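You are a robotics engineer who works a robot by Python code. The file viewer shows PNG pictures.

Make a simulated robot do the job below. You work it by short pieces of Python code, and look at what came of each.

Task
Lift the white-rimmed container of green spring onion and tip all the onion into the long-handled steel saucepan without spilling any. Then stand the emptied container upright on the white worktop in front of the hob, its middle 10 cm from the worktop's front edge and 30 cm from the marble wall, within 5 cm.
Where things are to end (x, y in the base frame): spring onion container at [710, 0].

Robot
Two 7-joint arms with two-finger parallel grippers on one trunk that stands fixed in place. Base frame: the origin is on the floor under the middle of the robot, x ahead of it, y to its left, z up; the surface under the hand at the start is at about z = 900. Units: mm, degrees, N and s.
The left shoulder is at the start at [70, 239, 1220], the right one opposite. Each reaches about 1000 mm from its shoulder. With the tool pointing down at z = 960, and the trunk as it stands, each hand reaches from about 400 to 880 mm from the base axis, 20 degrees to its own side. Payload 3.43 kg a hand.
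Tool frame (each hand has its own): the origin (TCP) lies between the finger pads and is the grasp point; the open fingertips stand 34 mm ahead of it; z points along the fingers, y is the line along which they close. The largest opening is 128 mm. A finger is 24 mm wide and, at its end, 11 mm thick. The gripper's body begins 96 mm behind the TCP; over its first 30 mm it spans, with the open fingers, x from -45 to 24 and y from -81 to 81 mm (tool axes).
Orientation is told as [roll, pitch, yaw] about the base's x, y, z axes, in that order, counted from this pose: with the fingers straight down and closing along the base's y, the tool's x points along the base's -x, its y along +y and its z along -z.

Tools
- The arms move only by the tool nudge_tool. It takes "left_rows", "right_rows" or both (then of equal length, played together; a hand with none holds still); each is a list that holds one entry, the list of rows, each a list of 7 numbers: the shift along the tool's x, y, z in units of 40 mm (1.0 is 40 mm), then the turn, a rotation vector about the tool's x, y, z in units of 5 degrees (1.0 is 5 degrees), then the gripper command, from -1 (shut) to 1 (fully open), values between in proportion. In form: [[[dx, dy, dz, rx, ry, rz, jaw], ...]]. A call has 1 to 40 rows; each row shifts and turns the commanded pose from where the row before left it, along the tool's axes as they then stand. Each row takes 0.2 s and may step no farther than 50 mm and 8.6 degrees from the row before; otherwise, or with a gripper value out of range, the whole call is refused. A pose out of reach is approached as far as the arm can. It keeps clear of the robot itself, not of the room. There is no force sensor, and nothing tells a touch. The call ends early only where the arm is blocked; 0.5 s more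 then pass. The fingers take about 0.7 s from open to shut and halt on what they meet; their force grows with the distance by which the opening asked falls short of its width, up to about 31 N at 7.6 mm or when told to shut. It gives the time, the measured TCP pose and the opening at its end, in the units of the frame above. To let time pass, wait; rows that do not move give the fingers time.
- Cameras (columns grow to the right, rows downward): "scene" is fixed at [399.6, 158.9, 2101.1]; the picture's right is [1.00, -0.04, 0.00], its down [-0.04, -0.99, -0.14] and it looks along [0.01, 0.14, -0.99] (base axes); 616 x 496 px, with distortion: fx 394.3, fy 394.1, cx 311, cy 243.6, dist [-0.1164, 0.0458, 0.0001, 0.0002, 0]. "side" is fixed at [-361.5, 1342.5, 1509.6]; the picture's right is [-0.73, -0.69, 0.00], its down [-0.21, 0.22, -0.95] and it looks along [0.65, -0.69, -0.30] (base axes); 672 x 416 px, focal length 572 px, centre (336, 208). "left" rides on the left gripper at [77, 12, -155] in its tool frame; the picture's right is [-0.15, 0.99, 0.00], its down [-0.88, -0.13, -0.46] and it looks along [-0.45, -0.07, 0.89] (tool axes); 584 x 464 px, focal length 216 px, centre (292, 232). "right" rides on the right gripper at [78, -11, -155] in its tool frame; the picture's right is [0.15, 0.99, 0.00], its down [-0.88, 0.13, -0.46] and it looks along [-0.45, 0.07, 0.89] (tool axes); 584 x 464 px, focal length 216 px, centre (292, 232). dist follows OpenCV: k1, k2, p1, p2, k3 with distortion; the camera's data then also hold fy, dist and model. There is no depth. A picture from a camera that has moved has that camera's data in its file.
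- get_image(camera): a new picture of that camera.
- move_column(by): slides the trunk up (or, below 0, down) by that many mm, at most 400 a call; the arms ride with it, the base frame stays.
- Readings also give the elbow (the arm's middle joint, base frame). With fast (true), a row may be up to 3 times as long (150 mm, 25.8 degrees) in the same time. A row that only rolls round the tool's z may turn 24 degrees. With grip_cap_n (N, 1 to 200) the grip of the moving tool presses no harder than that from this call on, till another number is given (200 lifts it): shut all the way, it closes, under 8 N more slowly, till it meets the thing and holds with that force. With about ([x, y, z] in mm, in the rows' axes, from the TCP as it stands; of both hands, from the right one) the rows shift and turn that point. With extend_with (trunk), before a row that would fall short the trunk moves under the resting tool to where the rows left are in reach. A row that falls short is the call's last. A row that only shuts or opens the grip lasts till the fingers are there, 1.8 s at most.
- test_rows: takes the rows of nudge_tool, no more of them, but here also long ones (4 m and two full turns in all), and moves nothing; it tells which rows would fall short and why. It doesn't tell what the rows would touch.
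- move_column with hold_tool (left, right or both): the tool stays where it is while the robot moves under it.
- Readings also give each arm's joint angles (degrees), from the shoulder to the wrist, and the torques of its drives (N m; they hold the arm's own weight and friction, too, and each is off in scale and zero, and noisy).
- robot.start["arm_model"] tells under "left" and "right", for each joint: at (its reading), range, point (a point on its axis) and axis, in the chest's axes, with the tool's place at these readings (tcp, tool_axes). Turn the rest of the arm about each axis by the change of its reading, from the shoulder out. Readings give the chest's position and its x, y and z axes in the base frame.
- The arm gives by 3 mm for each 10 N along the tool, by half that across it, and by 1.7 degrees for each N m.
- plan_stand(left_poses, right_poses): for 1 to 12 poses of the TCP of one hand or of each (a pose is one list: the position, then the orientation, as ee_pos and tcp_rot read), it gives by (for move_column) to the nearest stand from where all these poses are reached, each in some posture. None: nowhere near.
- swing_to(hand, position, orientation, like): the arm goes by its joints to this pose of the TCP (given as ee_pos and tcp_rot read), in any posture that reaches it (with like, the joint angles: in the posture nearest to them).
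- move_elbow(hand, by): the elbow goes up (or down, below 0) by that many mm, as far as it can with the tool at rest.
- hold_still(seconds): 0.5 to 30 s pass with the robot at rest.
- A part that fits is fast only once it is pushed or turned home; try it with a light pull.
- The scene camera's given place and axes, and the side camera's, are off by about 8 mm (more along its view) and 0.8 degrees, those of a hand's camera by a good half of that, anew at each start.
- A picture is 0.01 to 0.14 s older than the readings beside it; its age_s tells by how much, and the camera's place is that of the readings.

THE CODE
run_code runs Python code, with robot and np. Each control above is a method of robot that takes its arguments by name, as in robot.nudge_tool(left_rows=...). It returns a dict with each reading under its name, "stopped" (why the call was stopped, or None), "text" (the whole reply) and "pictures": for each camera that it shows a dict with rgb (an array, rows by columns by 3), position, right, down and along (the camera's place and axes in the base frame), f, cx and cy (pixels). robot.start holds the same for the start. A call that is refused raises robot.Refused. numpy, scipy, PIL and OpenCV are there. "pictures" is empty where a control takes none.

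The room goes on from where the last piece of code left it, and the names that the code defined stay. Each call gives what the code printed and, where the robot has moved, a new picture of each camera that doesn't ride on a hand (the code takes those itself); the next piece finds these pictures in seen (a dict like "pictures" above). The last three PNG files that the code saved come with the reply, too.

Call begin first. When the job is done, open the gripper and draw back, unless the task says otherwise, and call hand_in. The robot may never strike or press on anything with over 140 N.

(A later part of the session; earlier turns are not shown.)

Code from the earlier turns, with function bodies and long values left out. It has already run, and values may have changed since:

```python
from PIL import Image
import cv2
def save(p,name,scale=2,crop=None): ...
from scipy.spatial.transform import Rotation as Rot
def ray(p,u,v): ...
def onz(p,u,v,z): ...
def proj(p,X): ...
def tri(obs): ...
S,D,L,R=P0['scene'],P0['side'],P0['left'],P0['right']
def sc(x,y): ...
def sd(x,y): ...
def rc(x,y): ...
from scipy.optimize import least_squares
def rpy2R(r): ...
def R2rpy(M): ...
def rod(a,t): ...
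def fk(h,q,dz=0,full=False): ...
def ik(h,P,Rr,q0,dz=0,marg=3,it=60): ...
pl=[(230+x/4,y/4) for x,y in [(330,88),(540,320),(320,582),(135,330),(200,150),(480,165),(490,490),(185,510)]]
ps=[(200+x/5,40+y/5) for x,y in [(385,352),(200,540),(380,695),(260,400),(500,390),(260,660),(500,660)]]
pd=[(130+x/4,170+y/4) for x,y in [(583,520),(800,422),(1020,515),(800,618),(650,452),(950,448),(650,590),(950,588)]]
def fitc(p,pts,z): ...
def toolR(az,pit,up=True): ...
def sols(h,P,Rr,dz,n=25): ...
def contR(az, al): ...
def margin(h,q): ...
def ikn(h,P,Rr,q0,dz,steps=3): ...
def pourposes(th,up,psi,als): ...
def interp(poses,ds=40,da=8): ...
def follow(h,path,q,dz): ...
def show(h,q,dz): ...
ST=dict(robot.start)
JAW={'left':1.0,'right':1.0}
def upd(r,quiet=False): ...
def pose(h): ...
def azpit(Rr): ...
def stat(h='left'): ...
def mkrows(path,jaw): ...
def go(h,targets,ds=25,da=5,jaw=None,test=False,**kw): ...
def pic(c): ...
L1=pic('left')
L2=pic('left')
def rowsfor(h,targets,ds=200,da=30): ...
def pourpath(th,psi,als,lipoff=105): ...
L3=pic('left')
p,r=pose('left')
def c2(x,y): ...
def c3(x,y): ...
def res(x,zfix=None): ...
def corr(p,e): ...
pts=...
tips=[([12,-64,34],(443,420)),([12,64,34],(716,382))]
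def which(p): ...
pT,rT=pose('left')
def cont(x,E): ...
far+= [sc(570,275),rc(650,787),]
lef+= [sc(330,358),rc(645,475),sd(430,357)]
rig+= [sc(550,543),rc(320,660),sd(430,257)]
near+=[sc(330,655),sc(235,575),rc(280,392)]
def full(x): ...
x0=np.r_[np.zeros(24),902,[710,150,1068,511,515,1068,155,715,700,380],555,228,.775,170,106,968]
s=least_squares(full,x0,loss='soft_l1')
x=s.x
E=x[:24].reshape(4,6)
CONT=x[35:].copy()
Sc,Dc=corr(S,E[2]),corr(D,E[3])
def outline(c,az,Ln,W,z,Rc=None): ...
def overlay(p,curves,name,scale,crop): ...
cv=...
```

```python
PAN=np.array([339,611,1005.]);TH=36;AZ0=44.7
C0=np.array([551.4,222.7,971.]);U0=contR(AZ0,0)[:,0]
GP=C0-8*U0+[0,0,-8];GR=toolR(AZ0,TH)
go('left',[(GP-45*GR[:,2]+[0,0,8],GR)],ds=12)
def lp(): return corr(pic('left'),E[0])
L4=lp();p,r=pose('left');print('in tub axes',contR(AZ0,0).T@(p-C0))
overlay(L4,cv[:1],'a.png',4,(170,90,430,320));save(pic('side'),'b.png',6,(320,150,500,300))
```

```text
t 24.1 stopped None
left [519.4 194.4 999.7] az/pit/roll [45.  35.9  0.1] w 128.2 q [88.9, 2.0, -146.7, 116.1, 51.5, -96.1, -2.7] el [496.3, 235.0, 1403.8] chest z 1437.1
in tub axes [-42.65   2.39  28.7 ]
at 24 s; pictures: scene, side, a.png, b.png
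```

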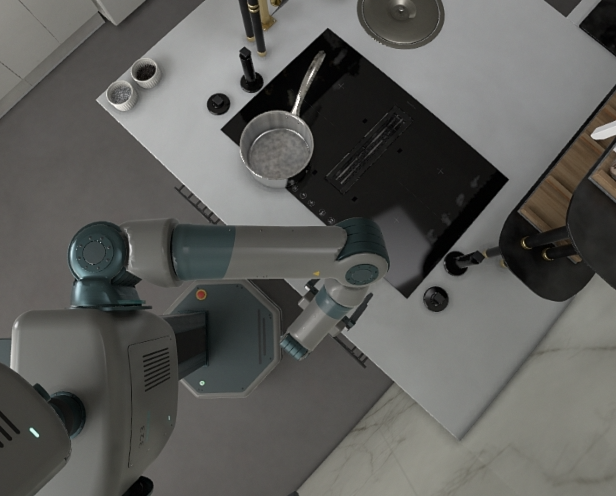

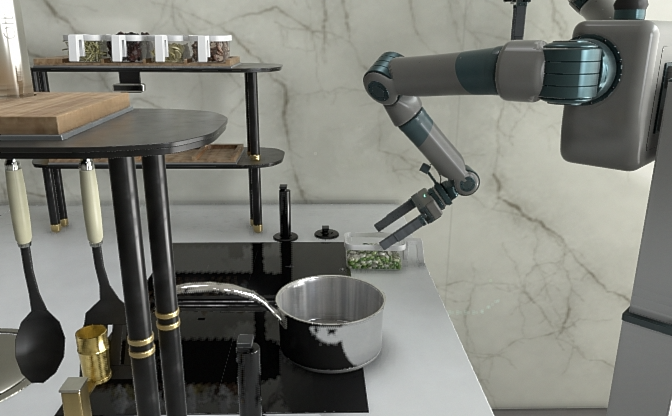

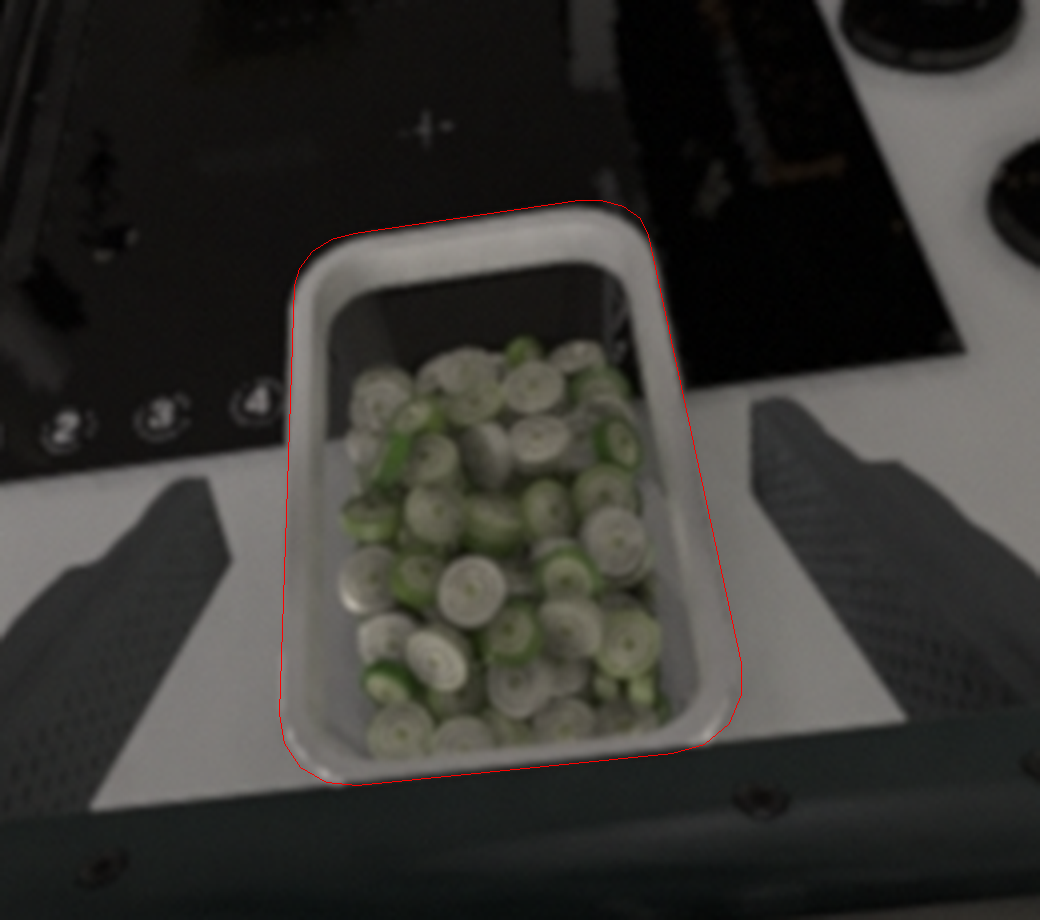

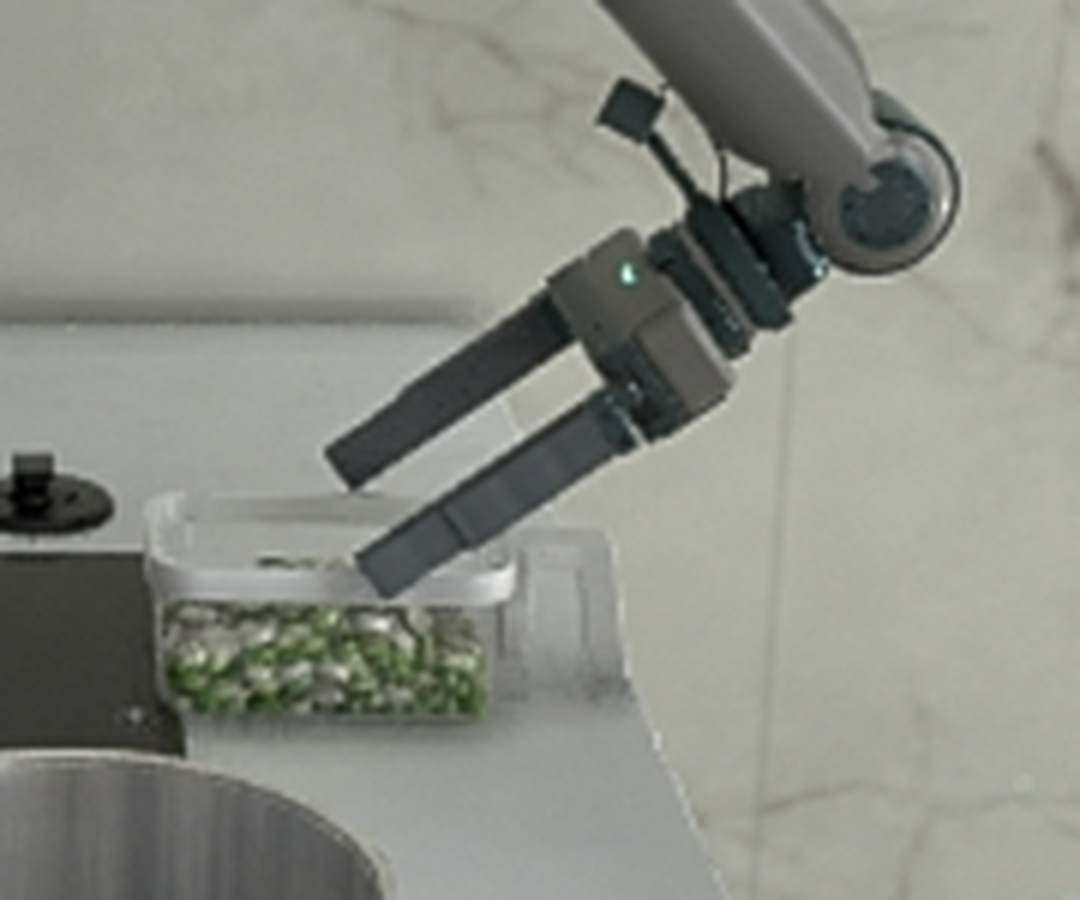

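```python
go('left',[(GP,GR)],ds=8)
p,r=pose('left');print('in tub axes',contR(AZ0,0).T@(p-C0))
L5=lp();overlay(L5,cv[:1],'a.png',4,(170,90,430,320));save(pic('side'),'b.png',6,(320,150,500,300))
T=[(GP+[0,0,110],GR),([540,370,1090],toolR(90,TH))]+pourpath(TH,142,range(0,141,10),90)
r=robot.test_rows(left_rows=[rowsfor('left',T)]);print(r['text'])
qs,ok=follow('left',interp([pose('left')]+[(np.array(p,float),r) for p,r in T]),np.array(ST['left_joint angles']),217)
for q in qs[::2]:show('left',q,217)
```

```text
t 26.1 stopped None
left [545.4 216.4 961.6] az/pit/roll [44.7 36.  -0.1] w 128.2 q [81.7, 10.6, -141.7, 109.7, 41.2, -98.2, -12.8] el [488.0, 295.7, 1353.7] chest z 1436.9
in tub axes [-8.7  -0.26 -9.4 ]
every row is in reach
[  80   13 -138  109   39 -100  -16] el [ 482.  312. 1338.] wr [ 410.   82. 1100.] tcp [545. 216. 962.] m 9
[  86   16 -134  118   43 -105  -18] el [ 486.  335. 1387.] wr [ 410.   82. 1175.] tcp [ 546.  217. 1036.] m 10
[  92   17 -134  120   52 -104  -14] el [ 487.  344. 1432.] wr [ 428.   92. 1215.] tcp [ 545.  243. 1076.] m 11
[  94   21 -134  115   61 -103  -11] el [ 479.  372. 1442.] wr [ 469.  117. 1220.] tcp [ 543.  294. 1082.] m 12
[  95   26 -133  109   69 -103   -9] el [ 466.  405. 1448.] wr [ 516.  155. 1226.] tcp [ 541.  345. 1087.] m 12
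[  95   32 -133  105   76 -103   -6] el [ 448.  444. 1450.] wr [ 546.  207. 1229.] tcp [ 521.  397. 1090.] m 12
[  95   39 -134  103   82 -104   -2] el [ 419.  490. 1448.] wr [ 557.  273. 1229.] tcp [ 484.  450. 1090.] m 11
[  95   47 -133  100   86 -104    0] el [ 380.  537. 1444.] wr [ 562.  350. 1229.] tcp [ 447.  503. 1090.] m 11
[  95   55 -133   95   91 -105    1] el [ 336.  577. 1440.] wr [ 560.  438. 1229.] tcp [ 410.  556. 1090.] m 10
[  97   62 -128  100   88 -102    0] el [ 298.  604. 1445.] wr [ 540.  454. 1263.] tcp [ 411.  555. 1093.] m 13
[  98   68 -124  105   85  -97   -1] el [ 254.  628. 1444.] wr [ 514.  475. 1291.] tcp [ 410.  556. 1096.] m 18
[  97   76 -119  109   83  -93   -4] el [ 205.  647. 1439.] wr [ 482.  499. 1314.] tcp [ 406.  558. 1098.] m 22
[  96   83 -114  112   82  -86   -7] el [ 153.  661. 1433.] wr [ 446.  528. 1328.] tcp [ 401.  563. 1099.] m 29
[  94   90 -111  115   82  -79  -12] el [ 101.  668. 1428.] wr [ 407.  558. 1335.] tcp [ 394.  568. 1099.] m 29
[  92   97 -109  115   84  -69  -19] el [  50.  669. 1427.] wr [ 365.  591. 1332.] tcp [ 385.  575. 1097.] m 29
[  90  103 -108  115   90  -60  -28] el [   1.  663. 1427.] wr [ 323.  623. 1331.] tcp [ 374.  583. 1104.] m 29
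[  90  109 -109  113  100  -52  -41] el [ -40.  655. 1427.] wr [ 281.  656. 1323.] tcp [ 363.  592. 1111.] m 31
[  92  114 -113  110  113  -47  -57] el [ -74.  644. 1419.] wr [ 242.  687. 1306.] tcp [ 351.  602. 1115.] m 33
[  99  118 -119  106  127  -47  -73] el [-102.  631. 1394.] wr [ 205.  716. 1280.] tcp [ 338.  612. 1116.] m 28
[ 108  123 -125  100  136  -52  -86] el [-123.  614. 1354.] wr [ 172.  742. 1247.] tcp [ 326.  621. 1115.] m 22
[ 119  128 -130   93  142  -61  -94] el [-132.  594. 1303.] wr [ 144.  763. 1206.] tcp [ 314.  631. 1110.] m 17
[ 129  133 -133   85  144  -71  -99] el [-128.  570. 1247.] wr [ 122.  781. 1161.] tcp [ 302.  640. 1103.] m 14
[ 139  137 -134   77  146  -81 -102] el [-110.  548. 1198.] wr [ 107.  792. 1111.] tcp [ 292.  648. 1094.] m 10
at 26 s; pictures: scene, side, a.png, b.png
```

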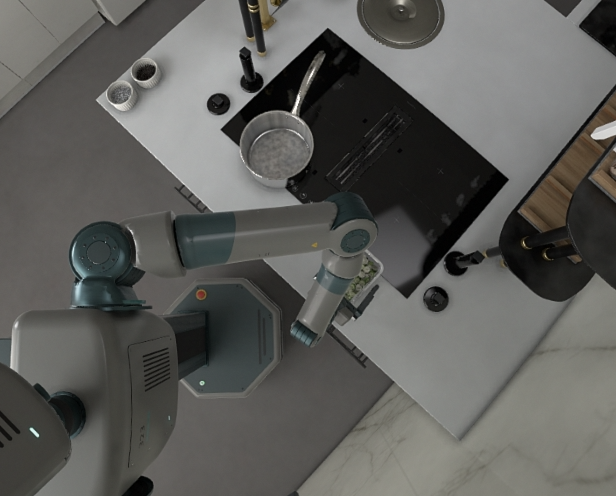

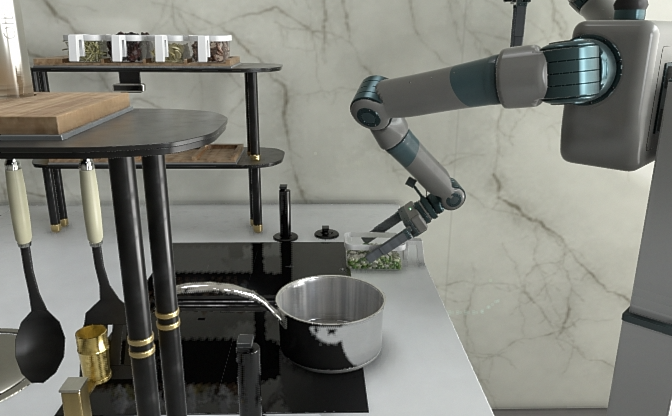

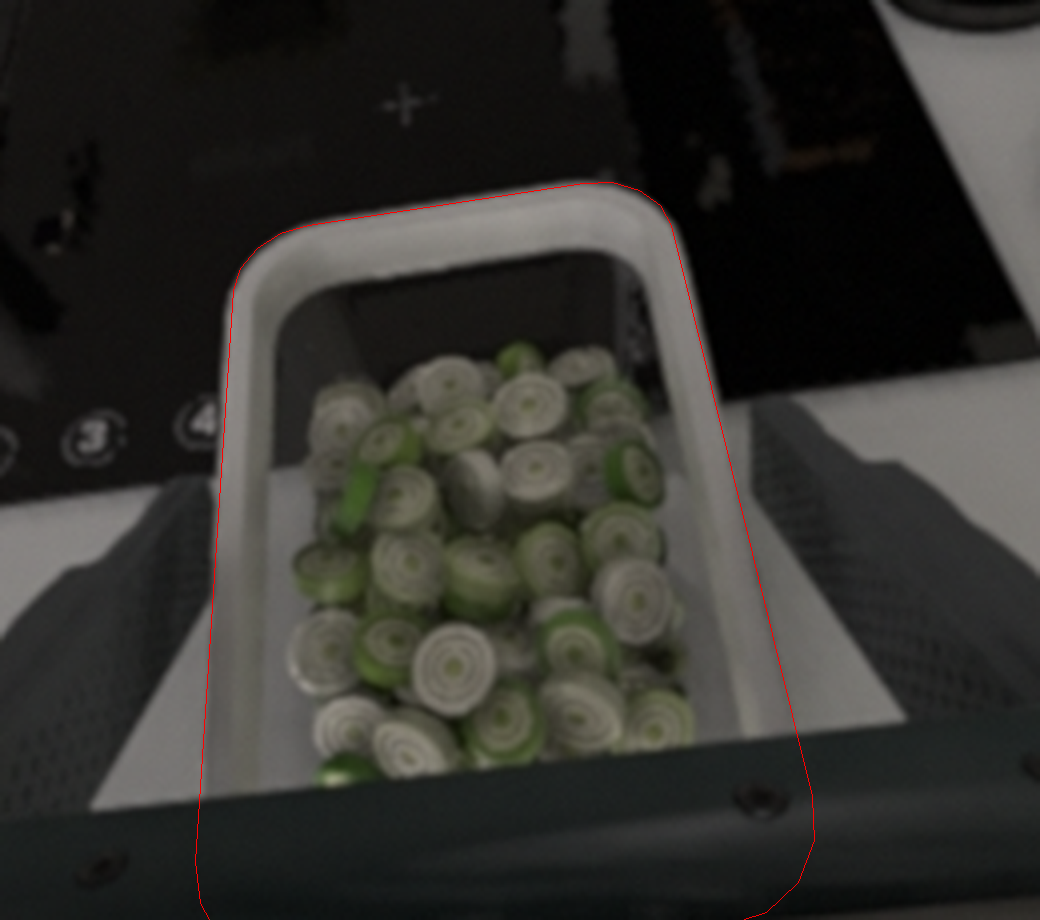

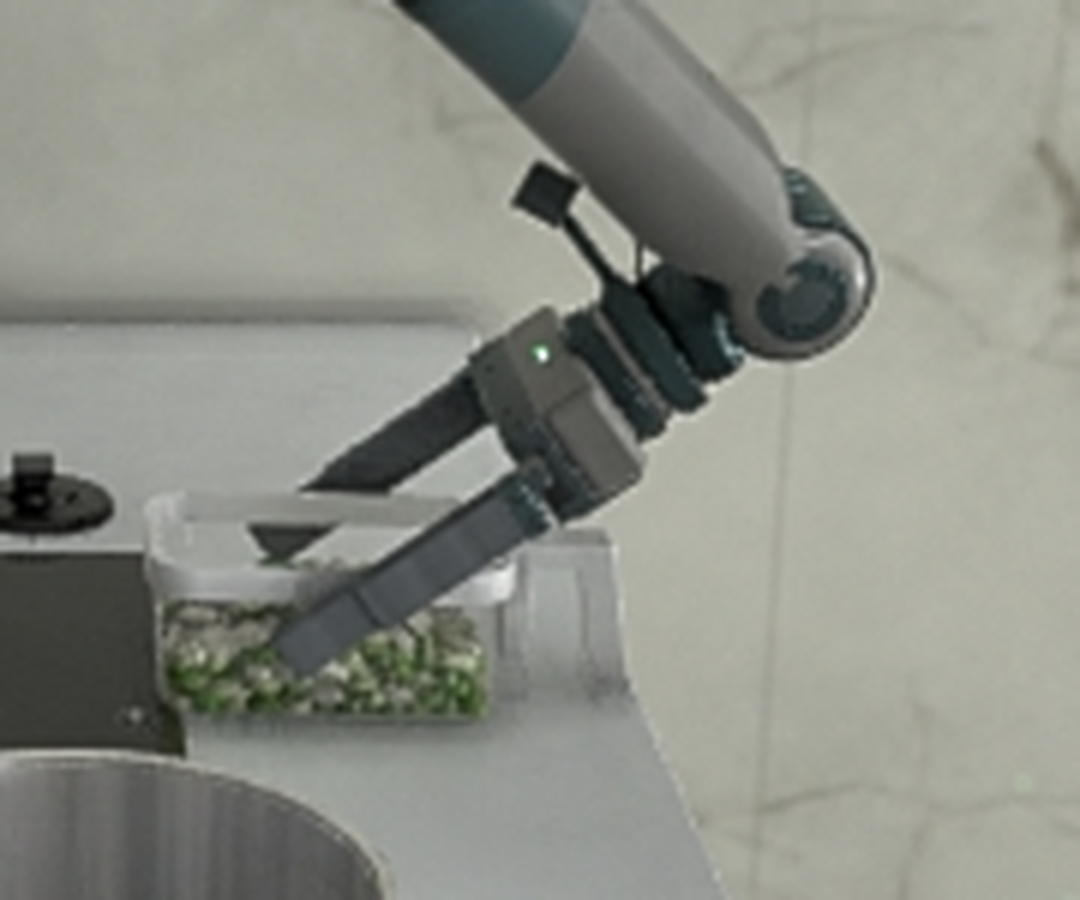

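```python
r=upd(robot.nudge_tool(left_rows=[[[0,0,0,0,0,0,j] for j in [0.85,0.75,0.66,0.6,0.54,0.48,0.4,0.3,0.3,0.3]]]));stat()
JAW['left']=0.2
GPm,GRm=pose('left');Lg=lp()
go('left',[(GPm+[0,0,25],GRm)],ds=6)
L6=lp()
# tub frame relative to tool
TUBp=GRm.T@(C0-GPm);TUBR=GRm.T@contR(AZ0,0)
def tub():
    p,r=pose('left');return p+r@TUBp,r@TUBR
def tubcv():
    c,Rc=tub();return [outline(c,0,165,103,0,Rc),outline(c,0,150,88,-71,Rc)]
overlay(L6,tubcv()[:1],'a.png',4,(170,90,430,320));overlay(corr(pic('side'),E[3]),tubcv(),'b.png',6,(320,150,500,300))
print(ST['left_joint torques'])
```

```text
t 28.9 stopped None
left [546.4 216.2 959.8] az/pit/roll [44.7 35.9 -0.4] w 102.8 q [81.6, 10.6, -141.7, 109.6, 41.3, -98.1, -13.1] el [487.6, 294.6, 1349.8] chest z 1436.9
t 30.4 stopped None
left [544.4 214.  987.4] az/pit/roll [44.6 36.1 -0.4] w 102.8 q [82.6, 13.3, -137.4, 113.2, 41.1, -102.0, -16.0] el [485.7, 316.5, 1357.6] chest z 1434.4
[34.03, -1.62, 8.72, 4.29, -0.27, -1.12, -0.27]
at 30 s; pictures: scene, side, a.png, b.png
```

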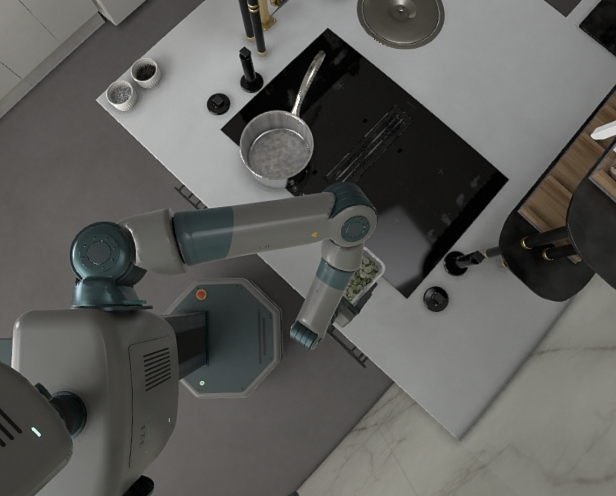

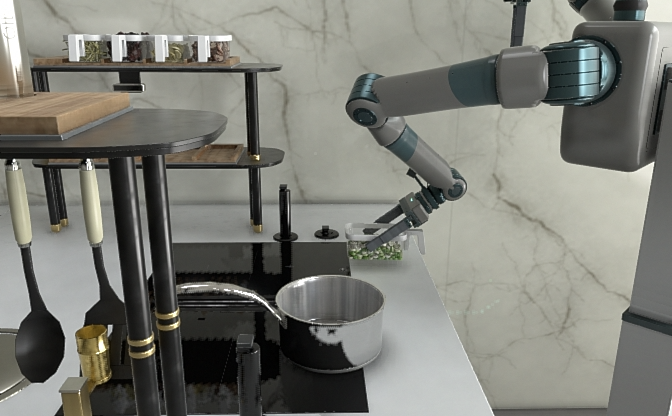

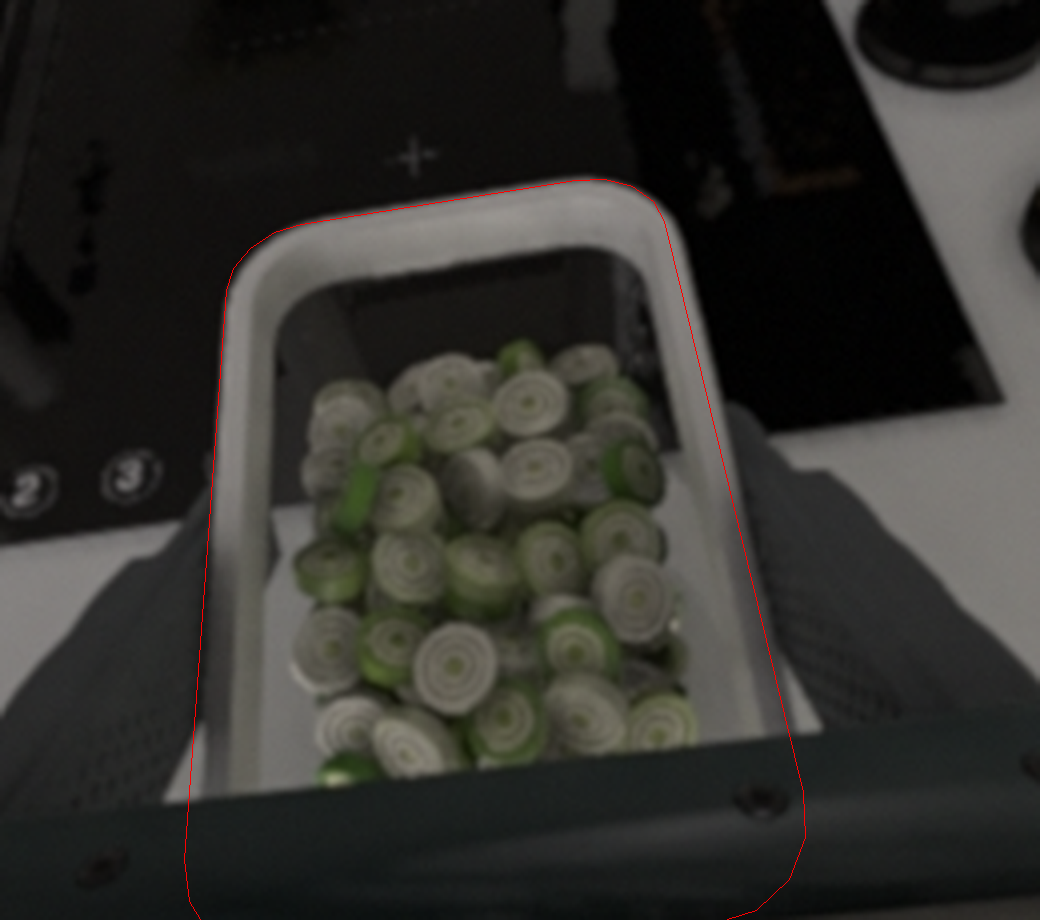

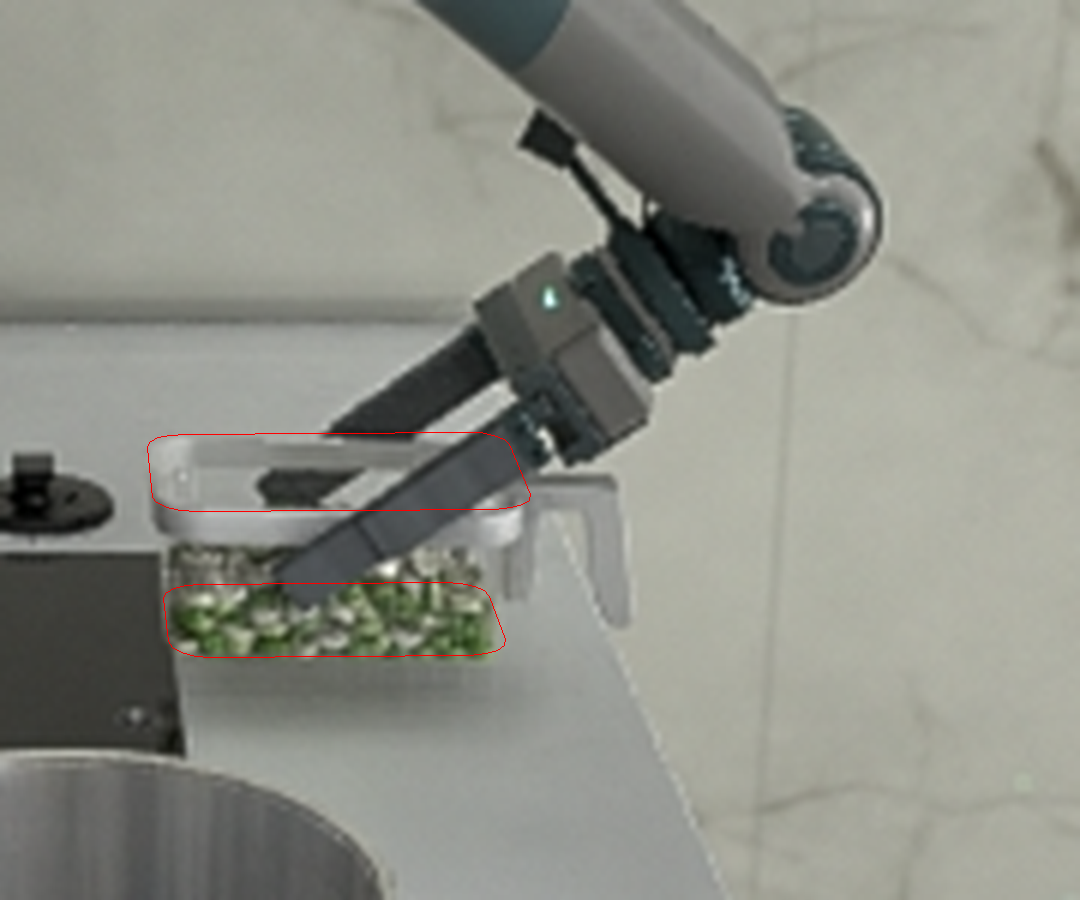

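```python
PSI=142
def toolFromTub(c,Rc):
    r=Rc@TUBR.T;return c-r@TUBp,r
ALs=[0,15,30,45,60,75,90,110,140]
Hs=[98,80,58,30,4,-12,-20,-20,-15]
Ss=[10,12,15,18,18,18,15,8,0]
def pourpose(al,dh=0):
    C=contR(PSI,al);pd_=contR(PSI,0)[:,0]
    lip=PAN+pd_*np.interp(al,ALs,Ss)+[0,0,np.interp(al,ALs,Hs)+dh]
    return toolFromTub(lip-C@np.array([80,0,0.]),C)
def dens(c):
    c=np.array(c+[c[0]]);return np.vstack([np.linspace(a,b,8) for a,b in zip(c[:-1],c[1:])])
I3=np.eye(3)
body=np.vstack([dens(outline([0,0,0],0,166,104,z,I3)) for z in (0,-8,-16)]+[dens(outline([0,0,0],0,153,93,z,I3)) for z in np.linspace(-20,-73,10)]+[np.array([[x,y,-73] for x in np.linspace(-70,70,20) for y in (-30,0,30)])]+[np.array([[-140,y,z] for y in(-11,11) for z in (0,-65)])])
hand=np.array([[x,y*s_,z] for x in(-12,12) for s_ in(-1,1) for z,y in[(34,63),(0,70),(-50,76),(-96,81)]]+[[x,y,z] for x in(-45,24) for y in(-81,0,81) for z in(-96,-150)]+[[100,12,-155],[100,12,-130],[100,12,-180]],float)
def panclear(X):
    rr=np.linalg.norm(X[:,:2]-PAN[:2],axis=1);dr=np.maximum(np.abs(rr-104)-3,0);dz=np.maximum(X[:,2]-PAN[2],0)
    return np.hypot(dr,dz).min()
for al in range(0,141,10):
    p,r=pourpose(al);X=(p+r@TUBp)+body@(r@TUBR).T;Hh=p+hand@r.T
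    print(al,p.round(),'tub clr',round(panclear(X)),'hand clr',round(panclear(Hh)),'hand low',round(Hh[:,2].min()))
p,r=pose('left')
T=[([p[0],p[1],1095],toolR(AZ0,TH)),([545,370,1098],toolR(90,TH)),(pourpose(0,5))]
rr=robot.test_rows(left_rows=[rowsfor('left',T+[pourpose(a) for a in range(10,141,10)])]);print(rr['text'])
if 'every row' in rr['text']:
    go('left',T,ds=14,da=3.5)
    L7=lp();PANC=[[PAN+106*np.array([np.cos(a),np.sin(a),0]) for a in np.linspace(0,6.28,40)]]
    overlay(L7,tubcv()[:1]+PANC,'a.png',2,(0,0,584,464));overlay(corr(pic('side'),E[3]),tubcv()+PANC,'b.png',4,(220,150,480,400))
```

```text
0 [ 401.  564. 1092.] tub clr 25 hand clr 59 hand low 1062
10 [ 401.  564. 1095.] tub clr 29 hand clr 58 hand low 1062
20 [ 398.  567. 1097.] tub clr 30 hand clr 58 hand low 1062
30 [ 392.  571. 1097.] tub clr 28 hand clr 57 hand low 1061
40 [ 385.  576. 1092.] tub clr 24 hand clr 53 hand low 1056
50 [ 377.  583. 1087.] tub clr 22 hand clr 49 hand low 1052
60 [ 368.  590. 1080.] tub clr 21 hand clr 46 hand low 1044
70 [ 358.  598. 1077.] tub clr 23 hand clr 49 hand low 1041
80 [ 347.  606. 1075.] tub clr 26 hand clr 49 hand low 1039
90 [ 337.  614. 1073.] tub clr 27 hand clr 50 hand low 1039
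100 [ 327.  622. 1074.] tub clr 29 hand clr 52 hand low 1041
110 [ 318.  629. 1072.] tub clr 33 hand clr 53 hand low 1042
120 [ 308.  636. 1069.] tub clr 42 hand clr 53 hand low 1030
130 [ 300.  643. 1063.] tub clr 44 hand clr 48 hand low 998
140 [ 292.  649. 1055.] tub clr 40 hand clr 39 hand low 965
every row is in reach
t 39.4 stopped None
left [ 401.8  565.1 1092.1] az/pit/roll [141.8  36.5  -0.5] w 102.8 q [91.4, 59.8, -125.1, 97.3, 86.5, -109.7, 0.2] el [306.9, 596.2, 1424.1] chest z 1436.9
at 39 s; pictures: scene, side, a.png, b.png
```

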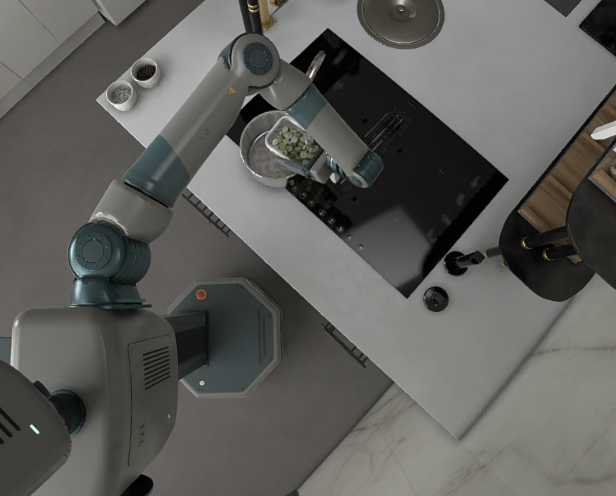

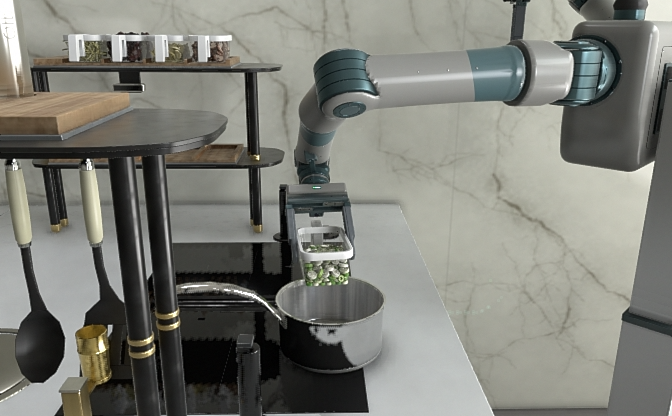

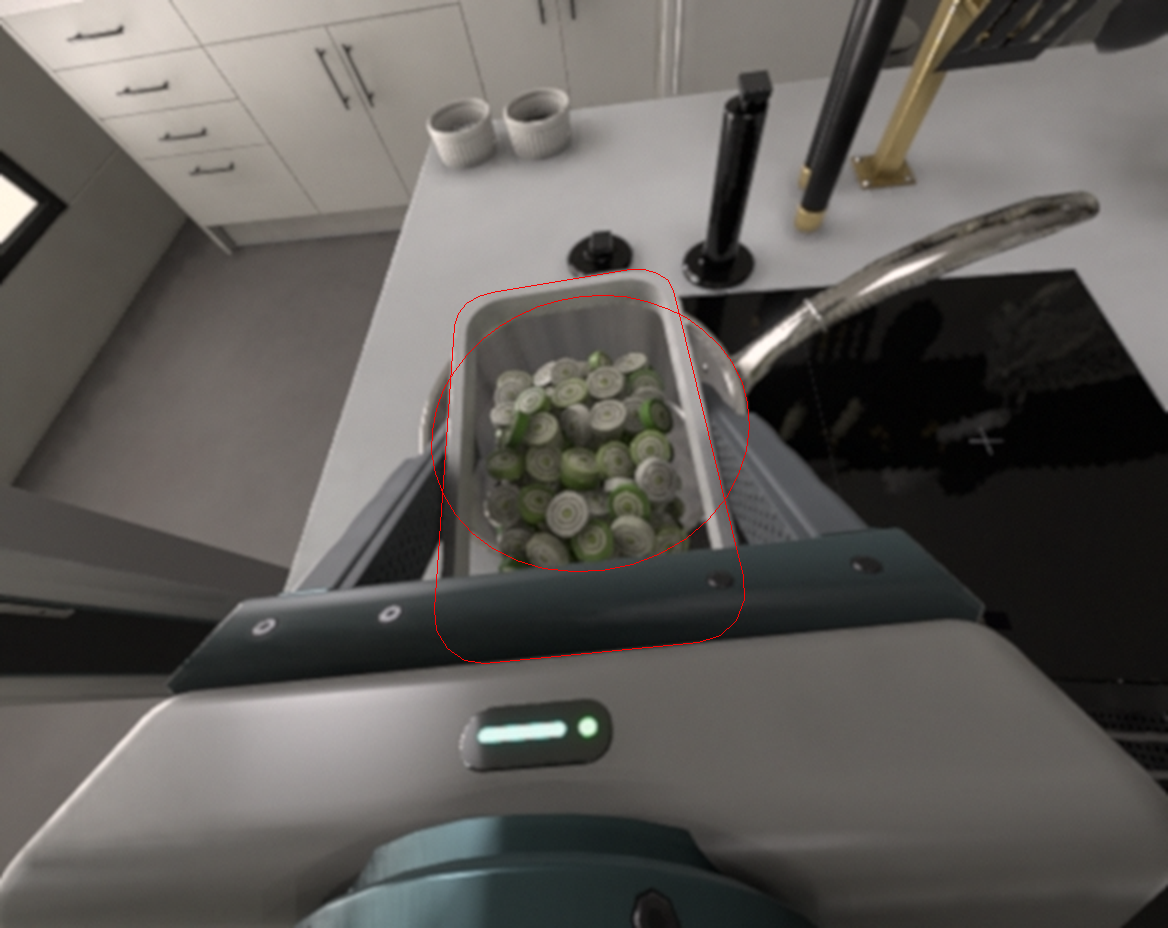

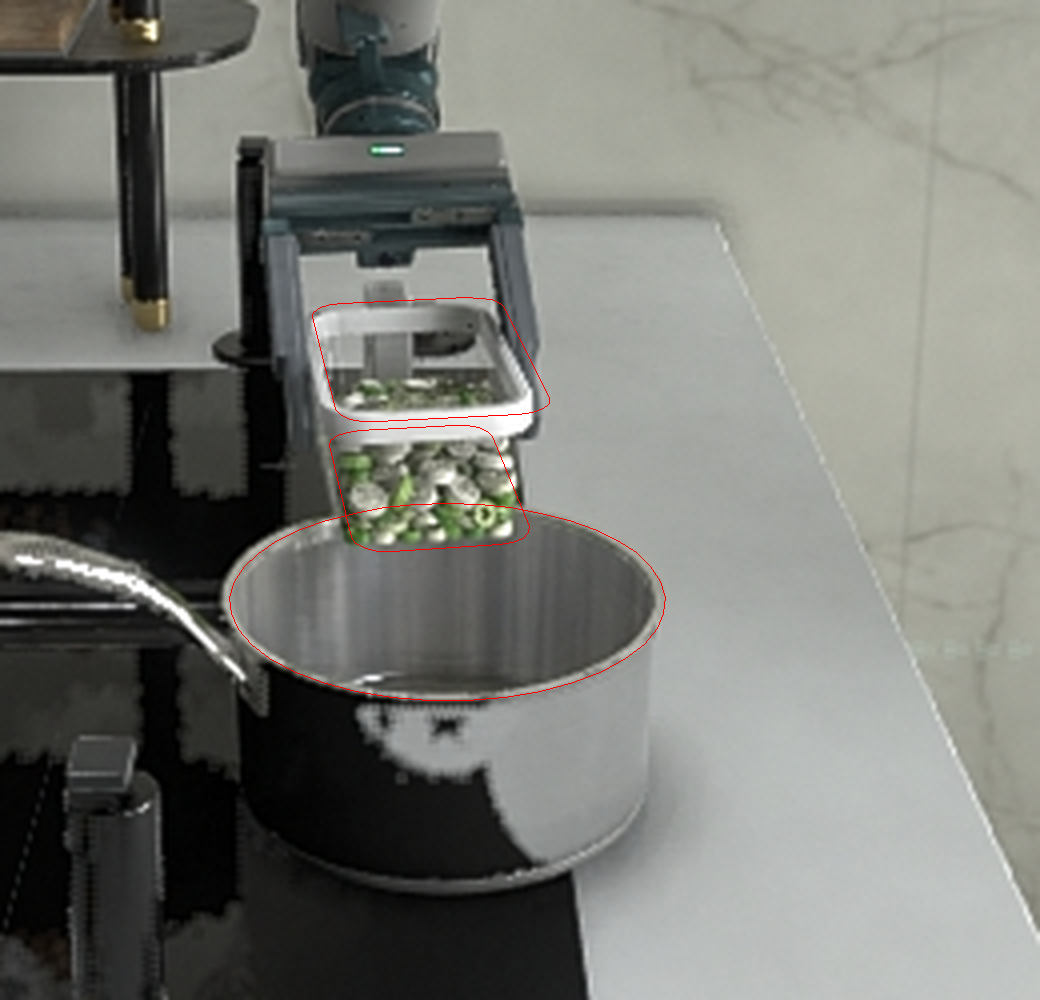

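```python
PAN=np.array([336.5,608,1005.])
def look():
    global Lk
    PANC=[[PAN+106*np.array([np.cos(a),np.sin(a),0]) for a in np.linspace(0,6.28,40)]]
    Lk=lp();overlay(Lk,tubcv()[:1]+PANC,'a.png',3,(120,40,460,330));save(pic('side'),'b.png',4,(220,150,480,400));save(pic('scene'),'c.png',5,(200,70,370,220))
    c,Rc=tub();lip=c+Rc@np.array([80,0,0.]);print('lip vs pan',contR(PSI,0).T@(lip-PAN),'tilt',np.degrees(np.arctan2(-Rc[2,0],Rc[2,2])))
go('left',[pourpose(a) for a in np.arange(3,45.1,3)],ds=12,da=3.5)
look()
```

```text
t 42.9 stopped None
left [ 379.   577.8 1091.5] az/pit/roll [141.7  80.5  -0.1] w 102.8 q [96.8, 89.5, -115.2, 115.0, 80.1, -82.4, -11.3] el [103.8, 667.3, 1428.1] chest z 1437.1
lip vs pan [18.53 -1.39 32.59] tilt 44.60233035779706
at 43 s; pictures: scene, side, a.png, b.png, c.png
```

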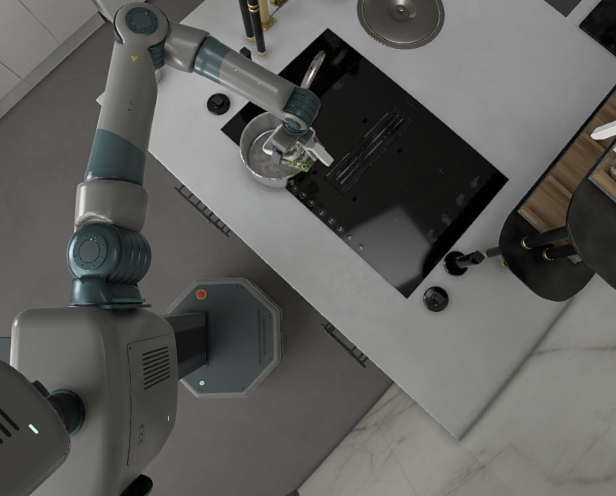

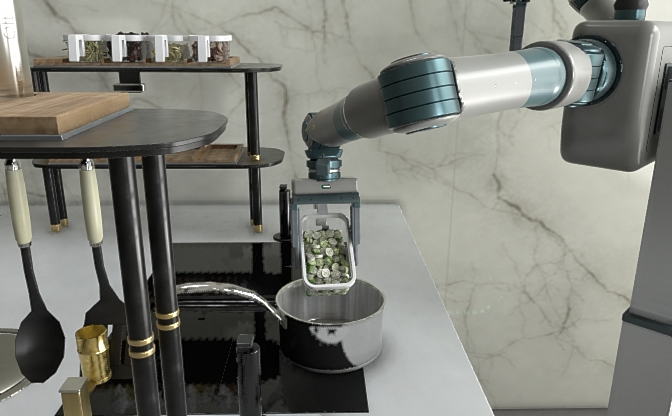

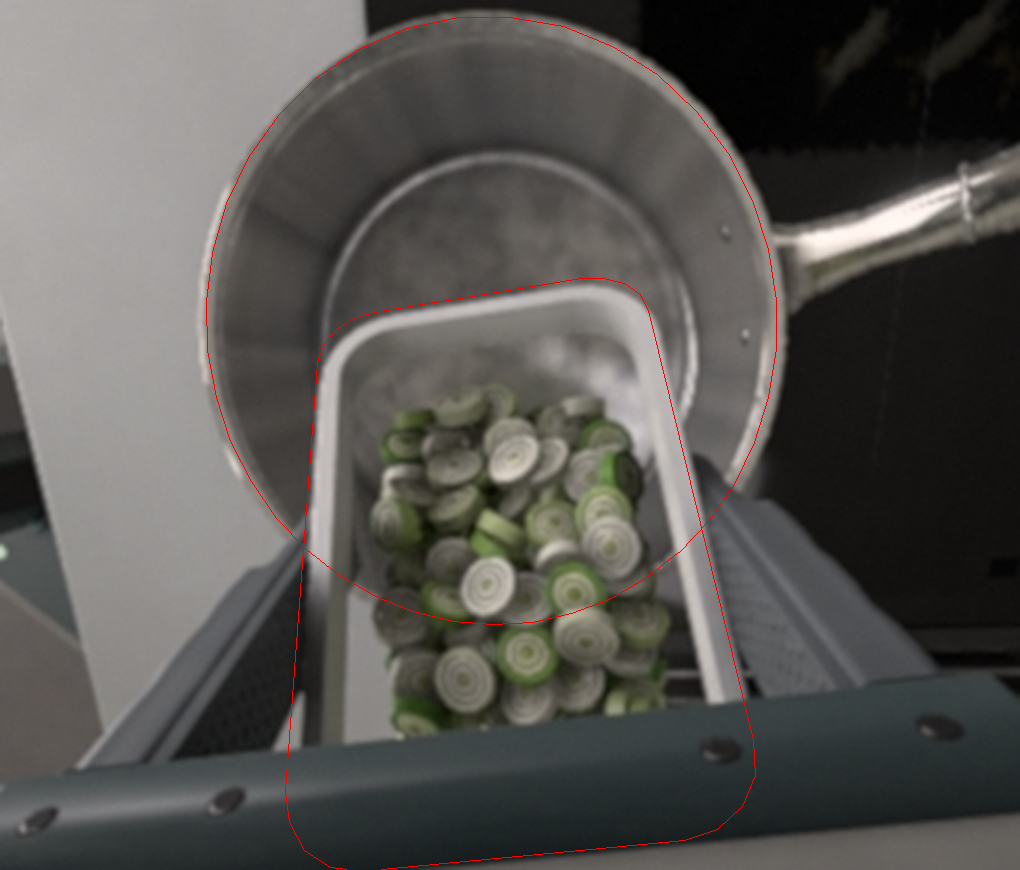

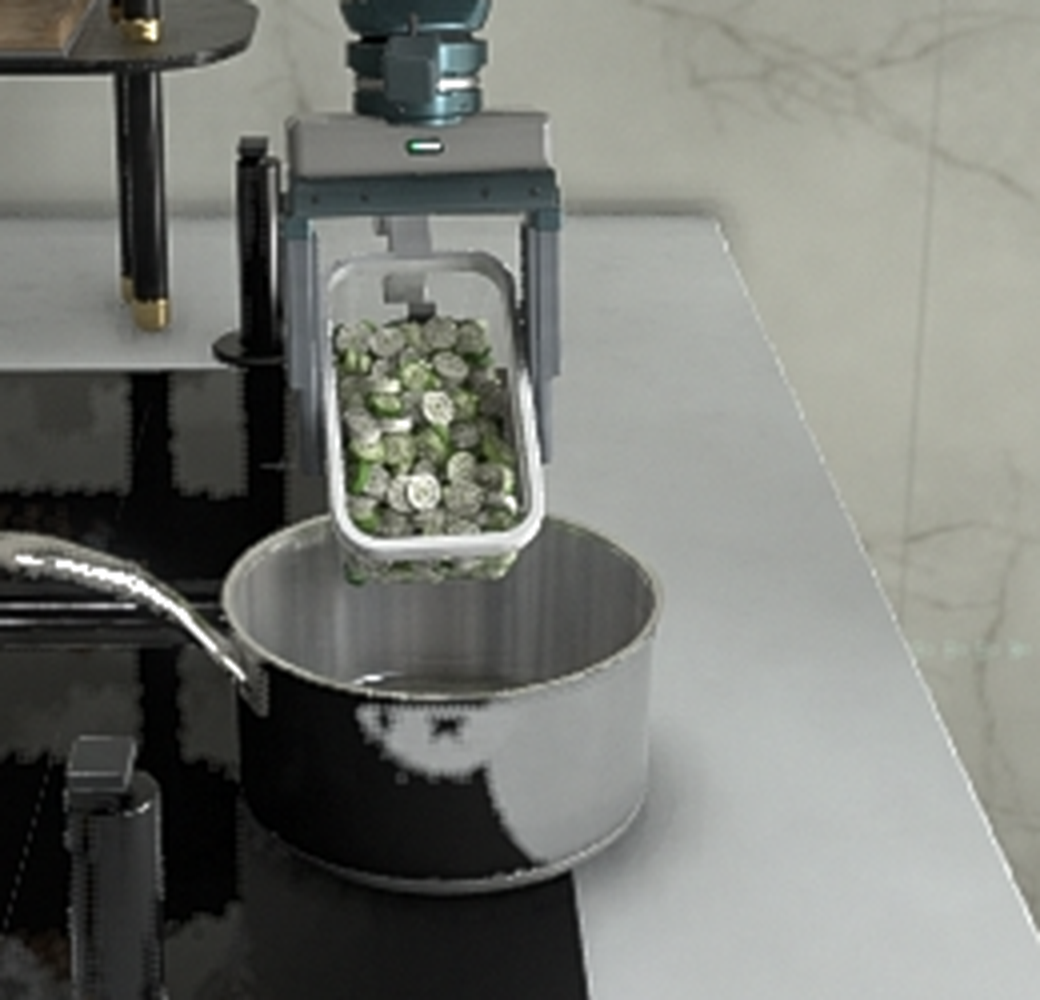

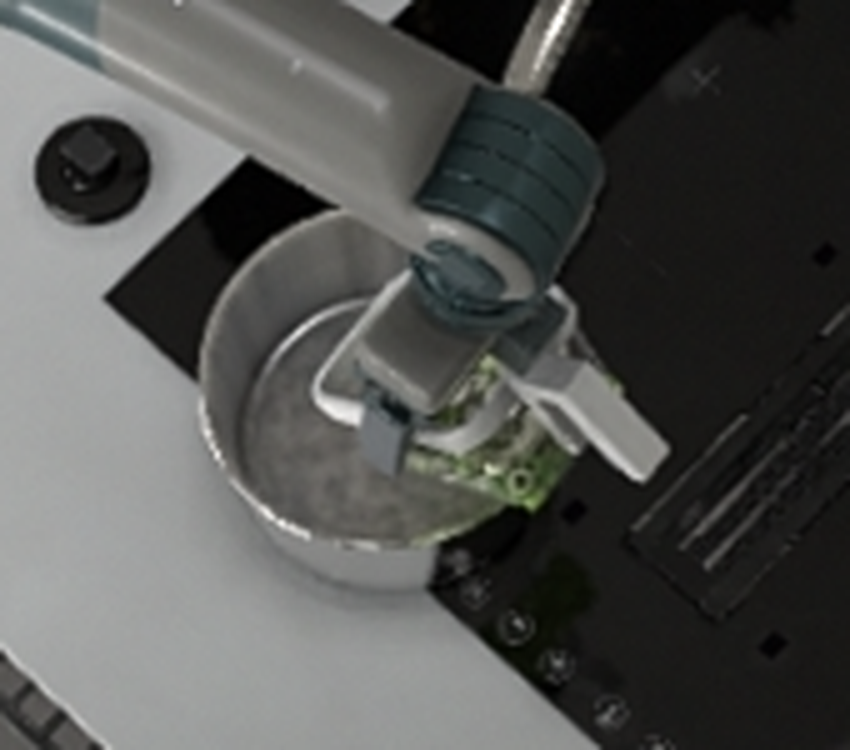

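```python
Hs=[98,80,58,28,0,-16,-24,-24,-15]
Ss=[10,12,15,18,16,14,12,4,0]
for al in range(45,111,10):
    p,r=pourpose(al);print(al,round(panclear((p+r@TUBp)+body@(r@TUBR).T)),end='; ')
go('left',[pourpose(a) for a in np.arange(46,70.1,1)],ds=12,da=3.5)
look()
```

```text
45 21; 55 18; 65 19; 75 20; 85 24; 95 25; 105 27; t 48.6 stopped None
left [ 356.1  593.1 1072.5] az/pit/roll [141.7 105.9  -0.3] w 102.8 q [99.1, 106.2, -118.0, 114.7, 87.9, -59.8, -31.1] el [-18.0, 658.4, 1401.2] chest z 1430.6
lip vs pan [ 16.04   1.11 -11.48] tilt 70.00073603077264
at 50 s; pictures: scene, side, a.png, b.png, c.png
```

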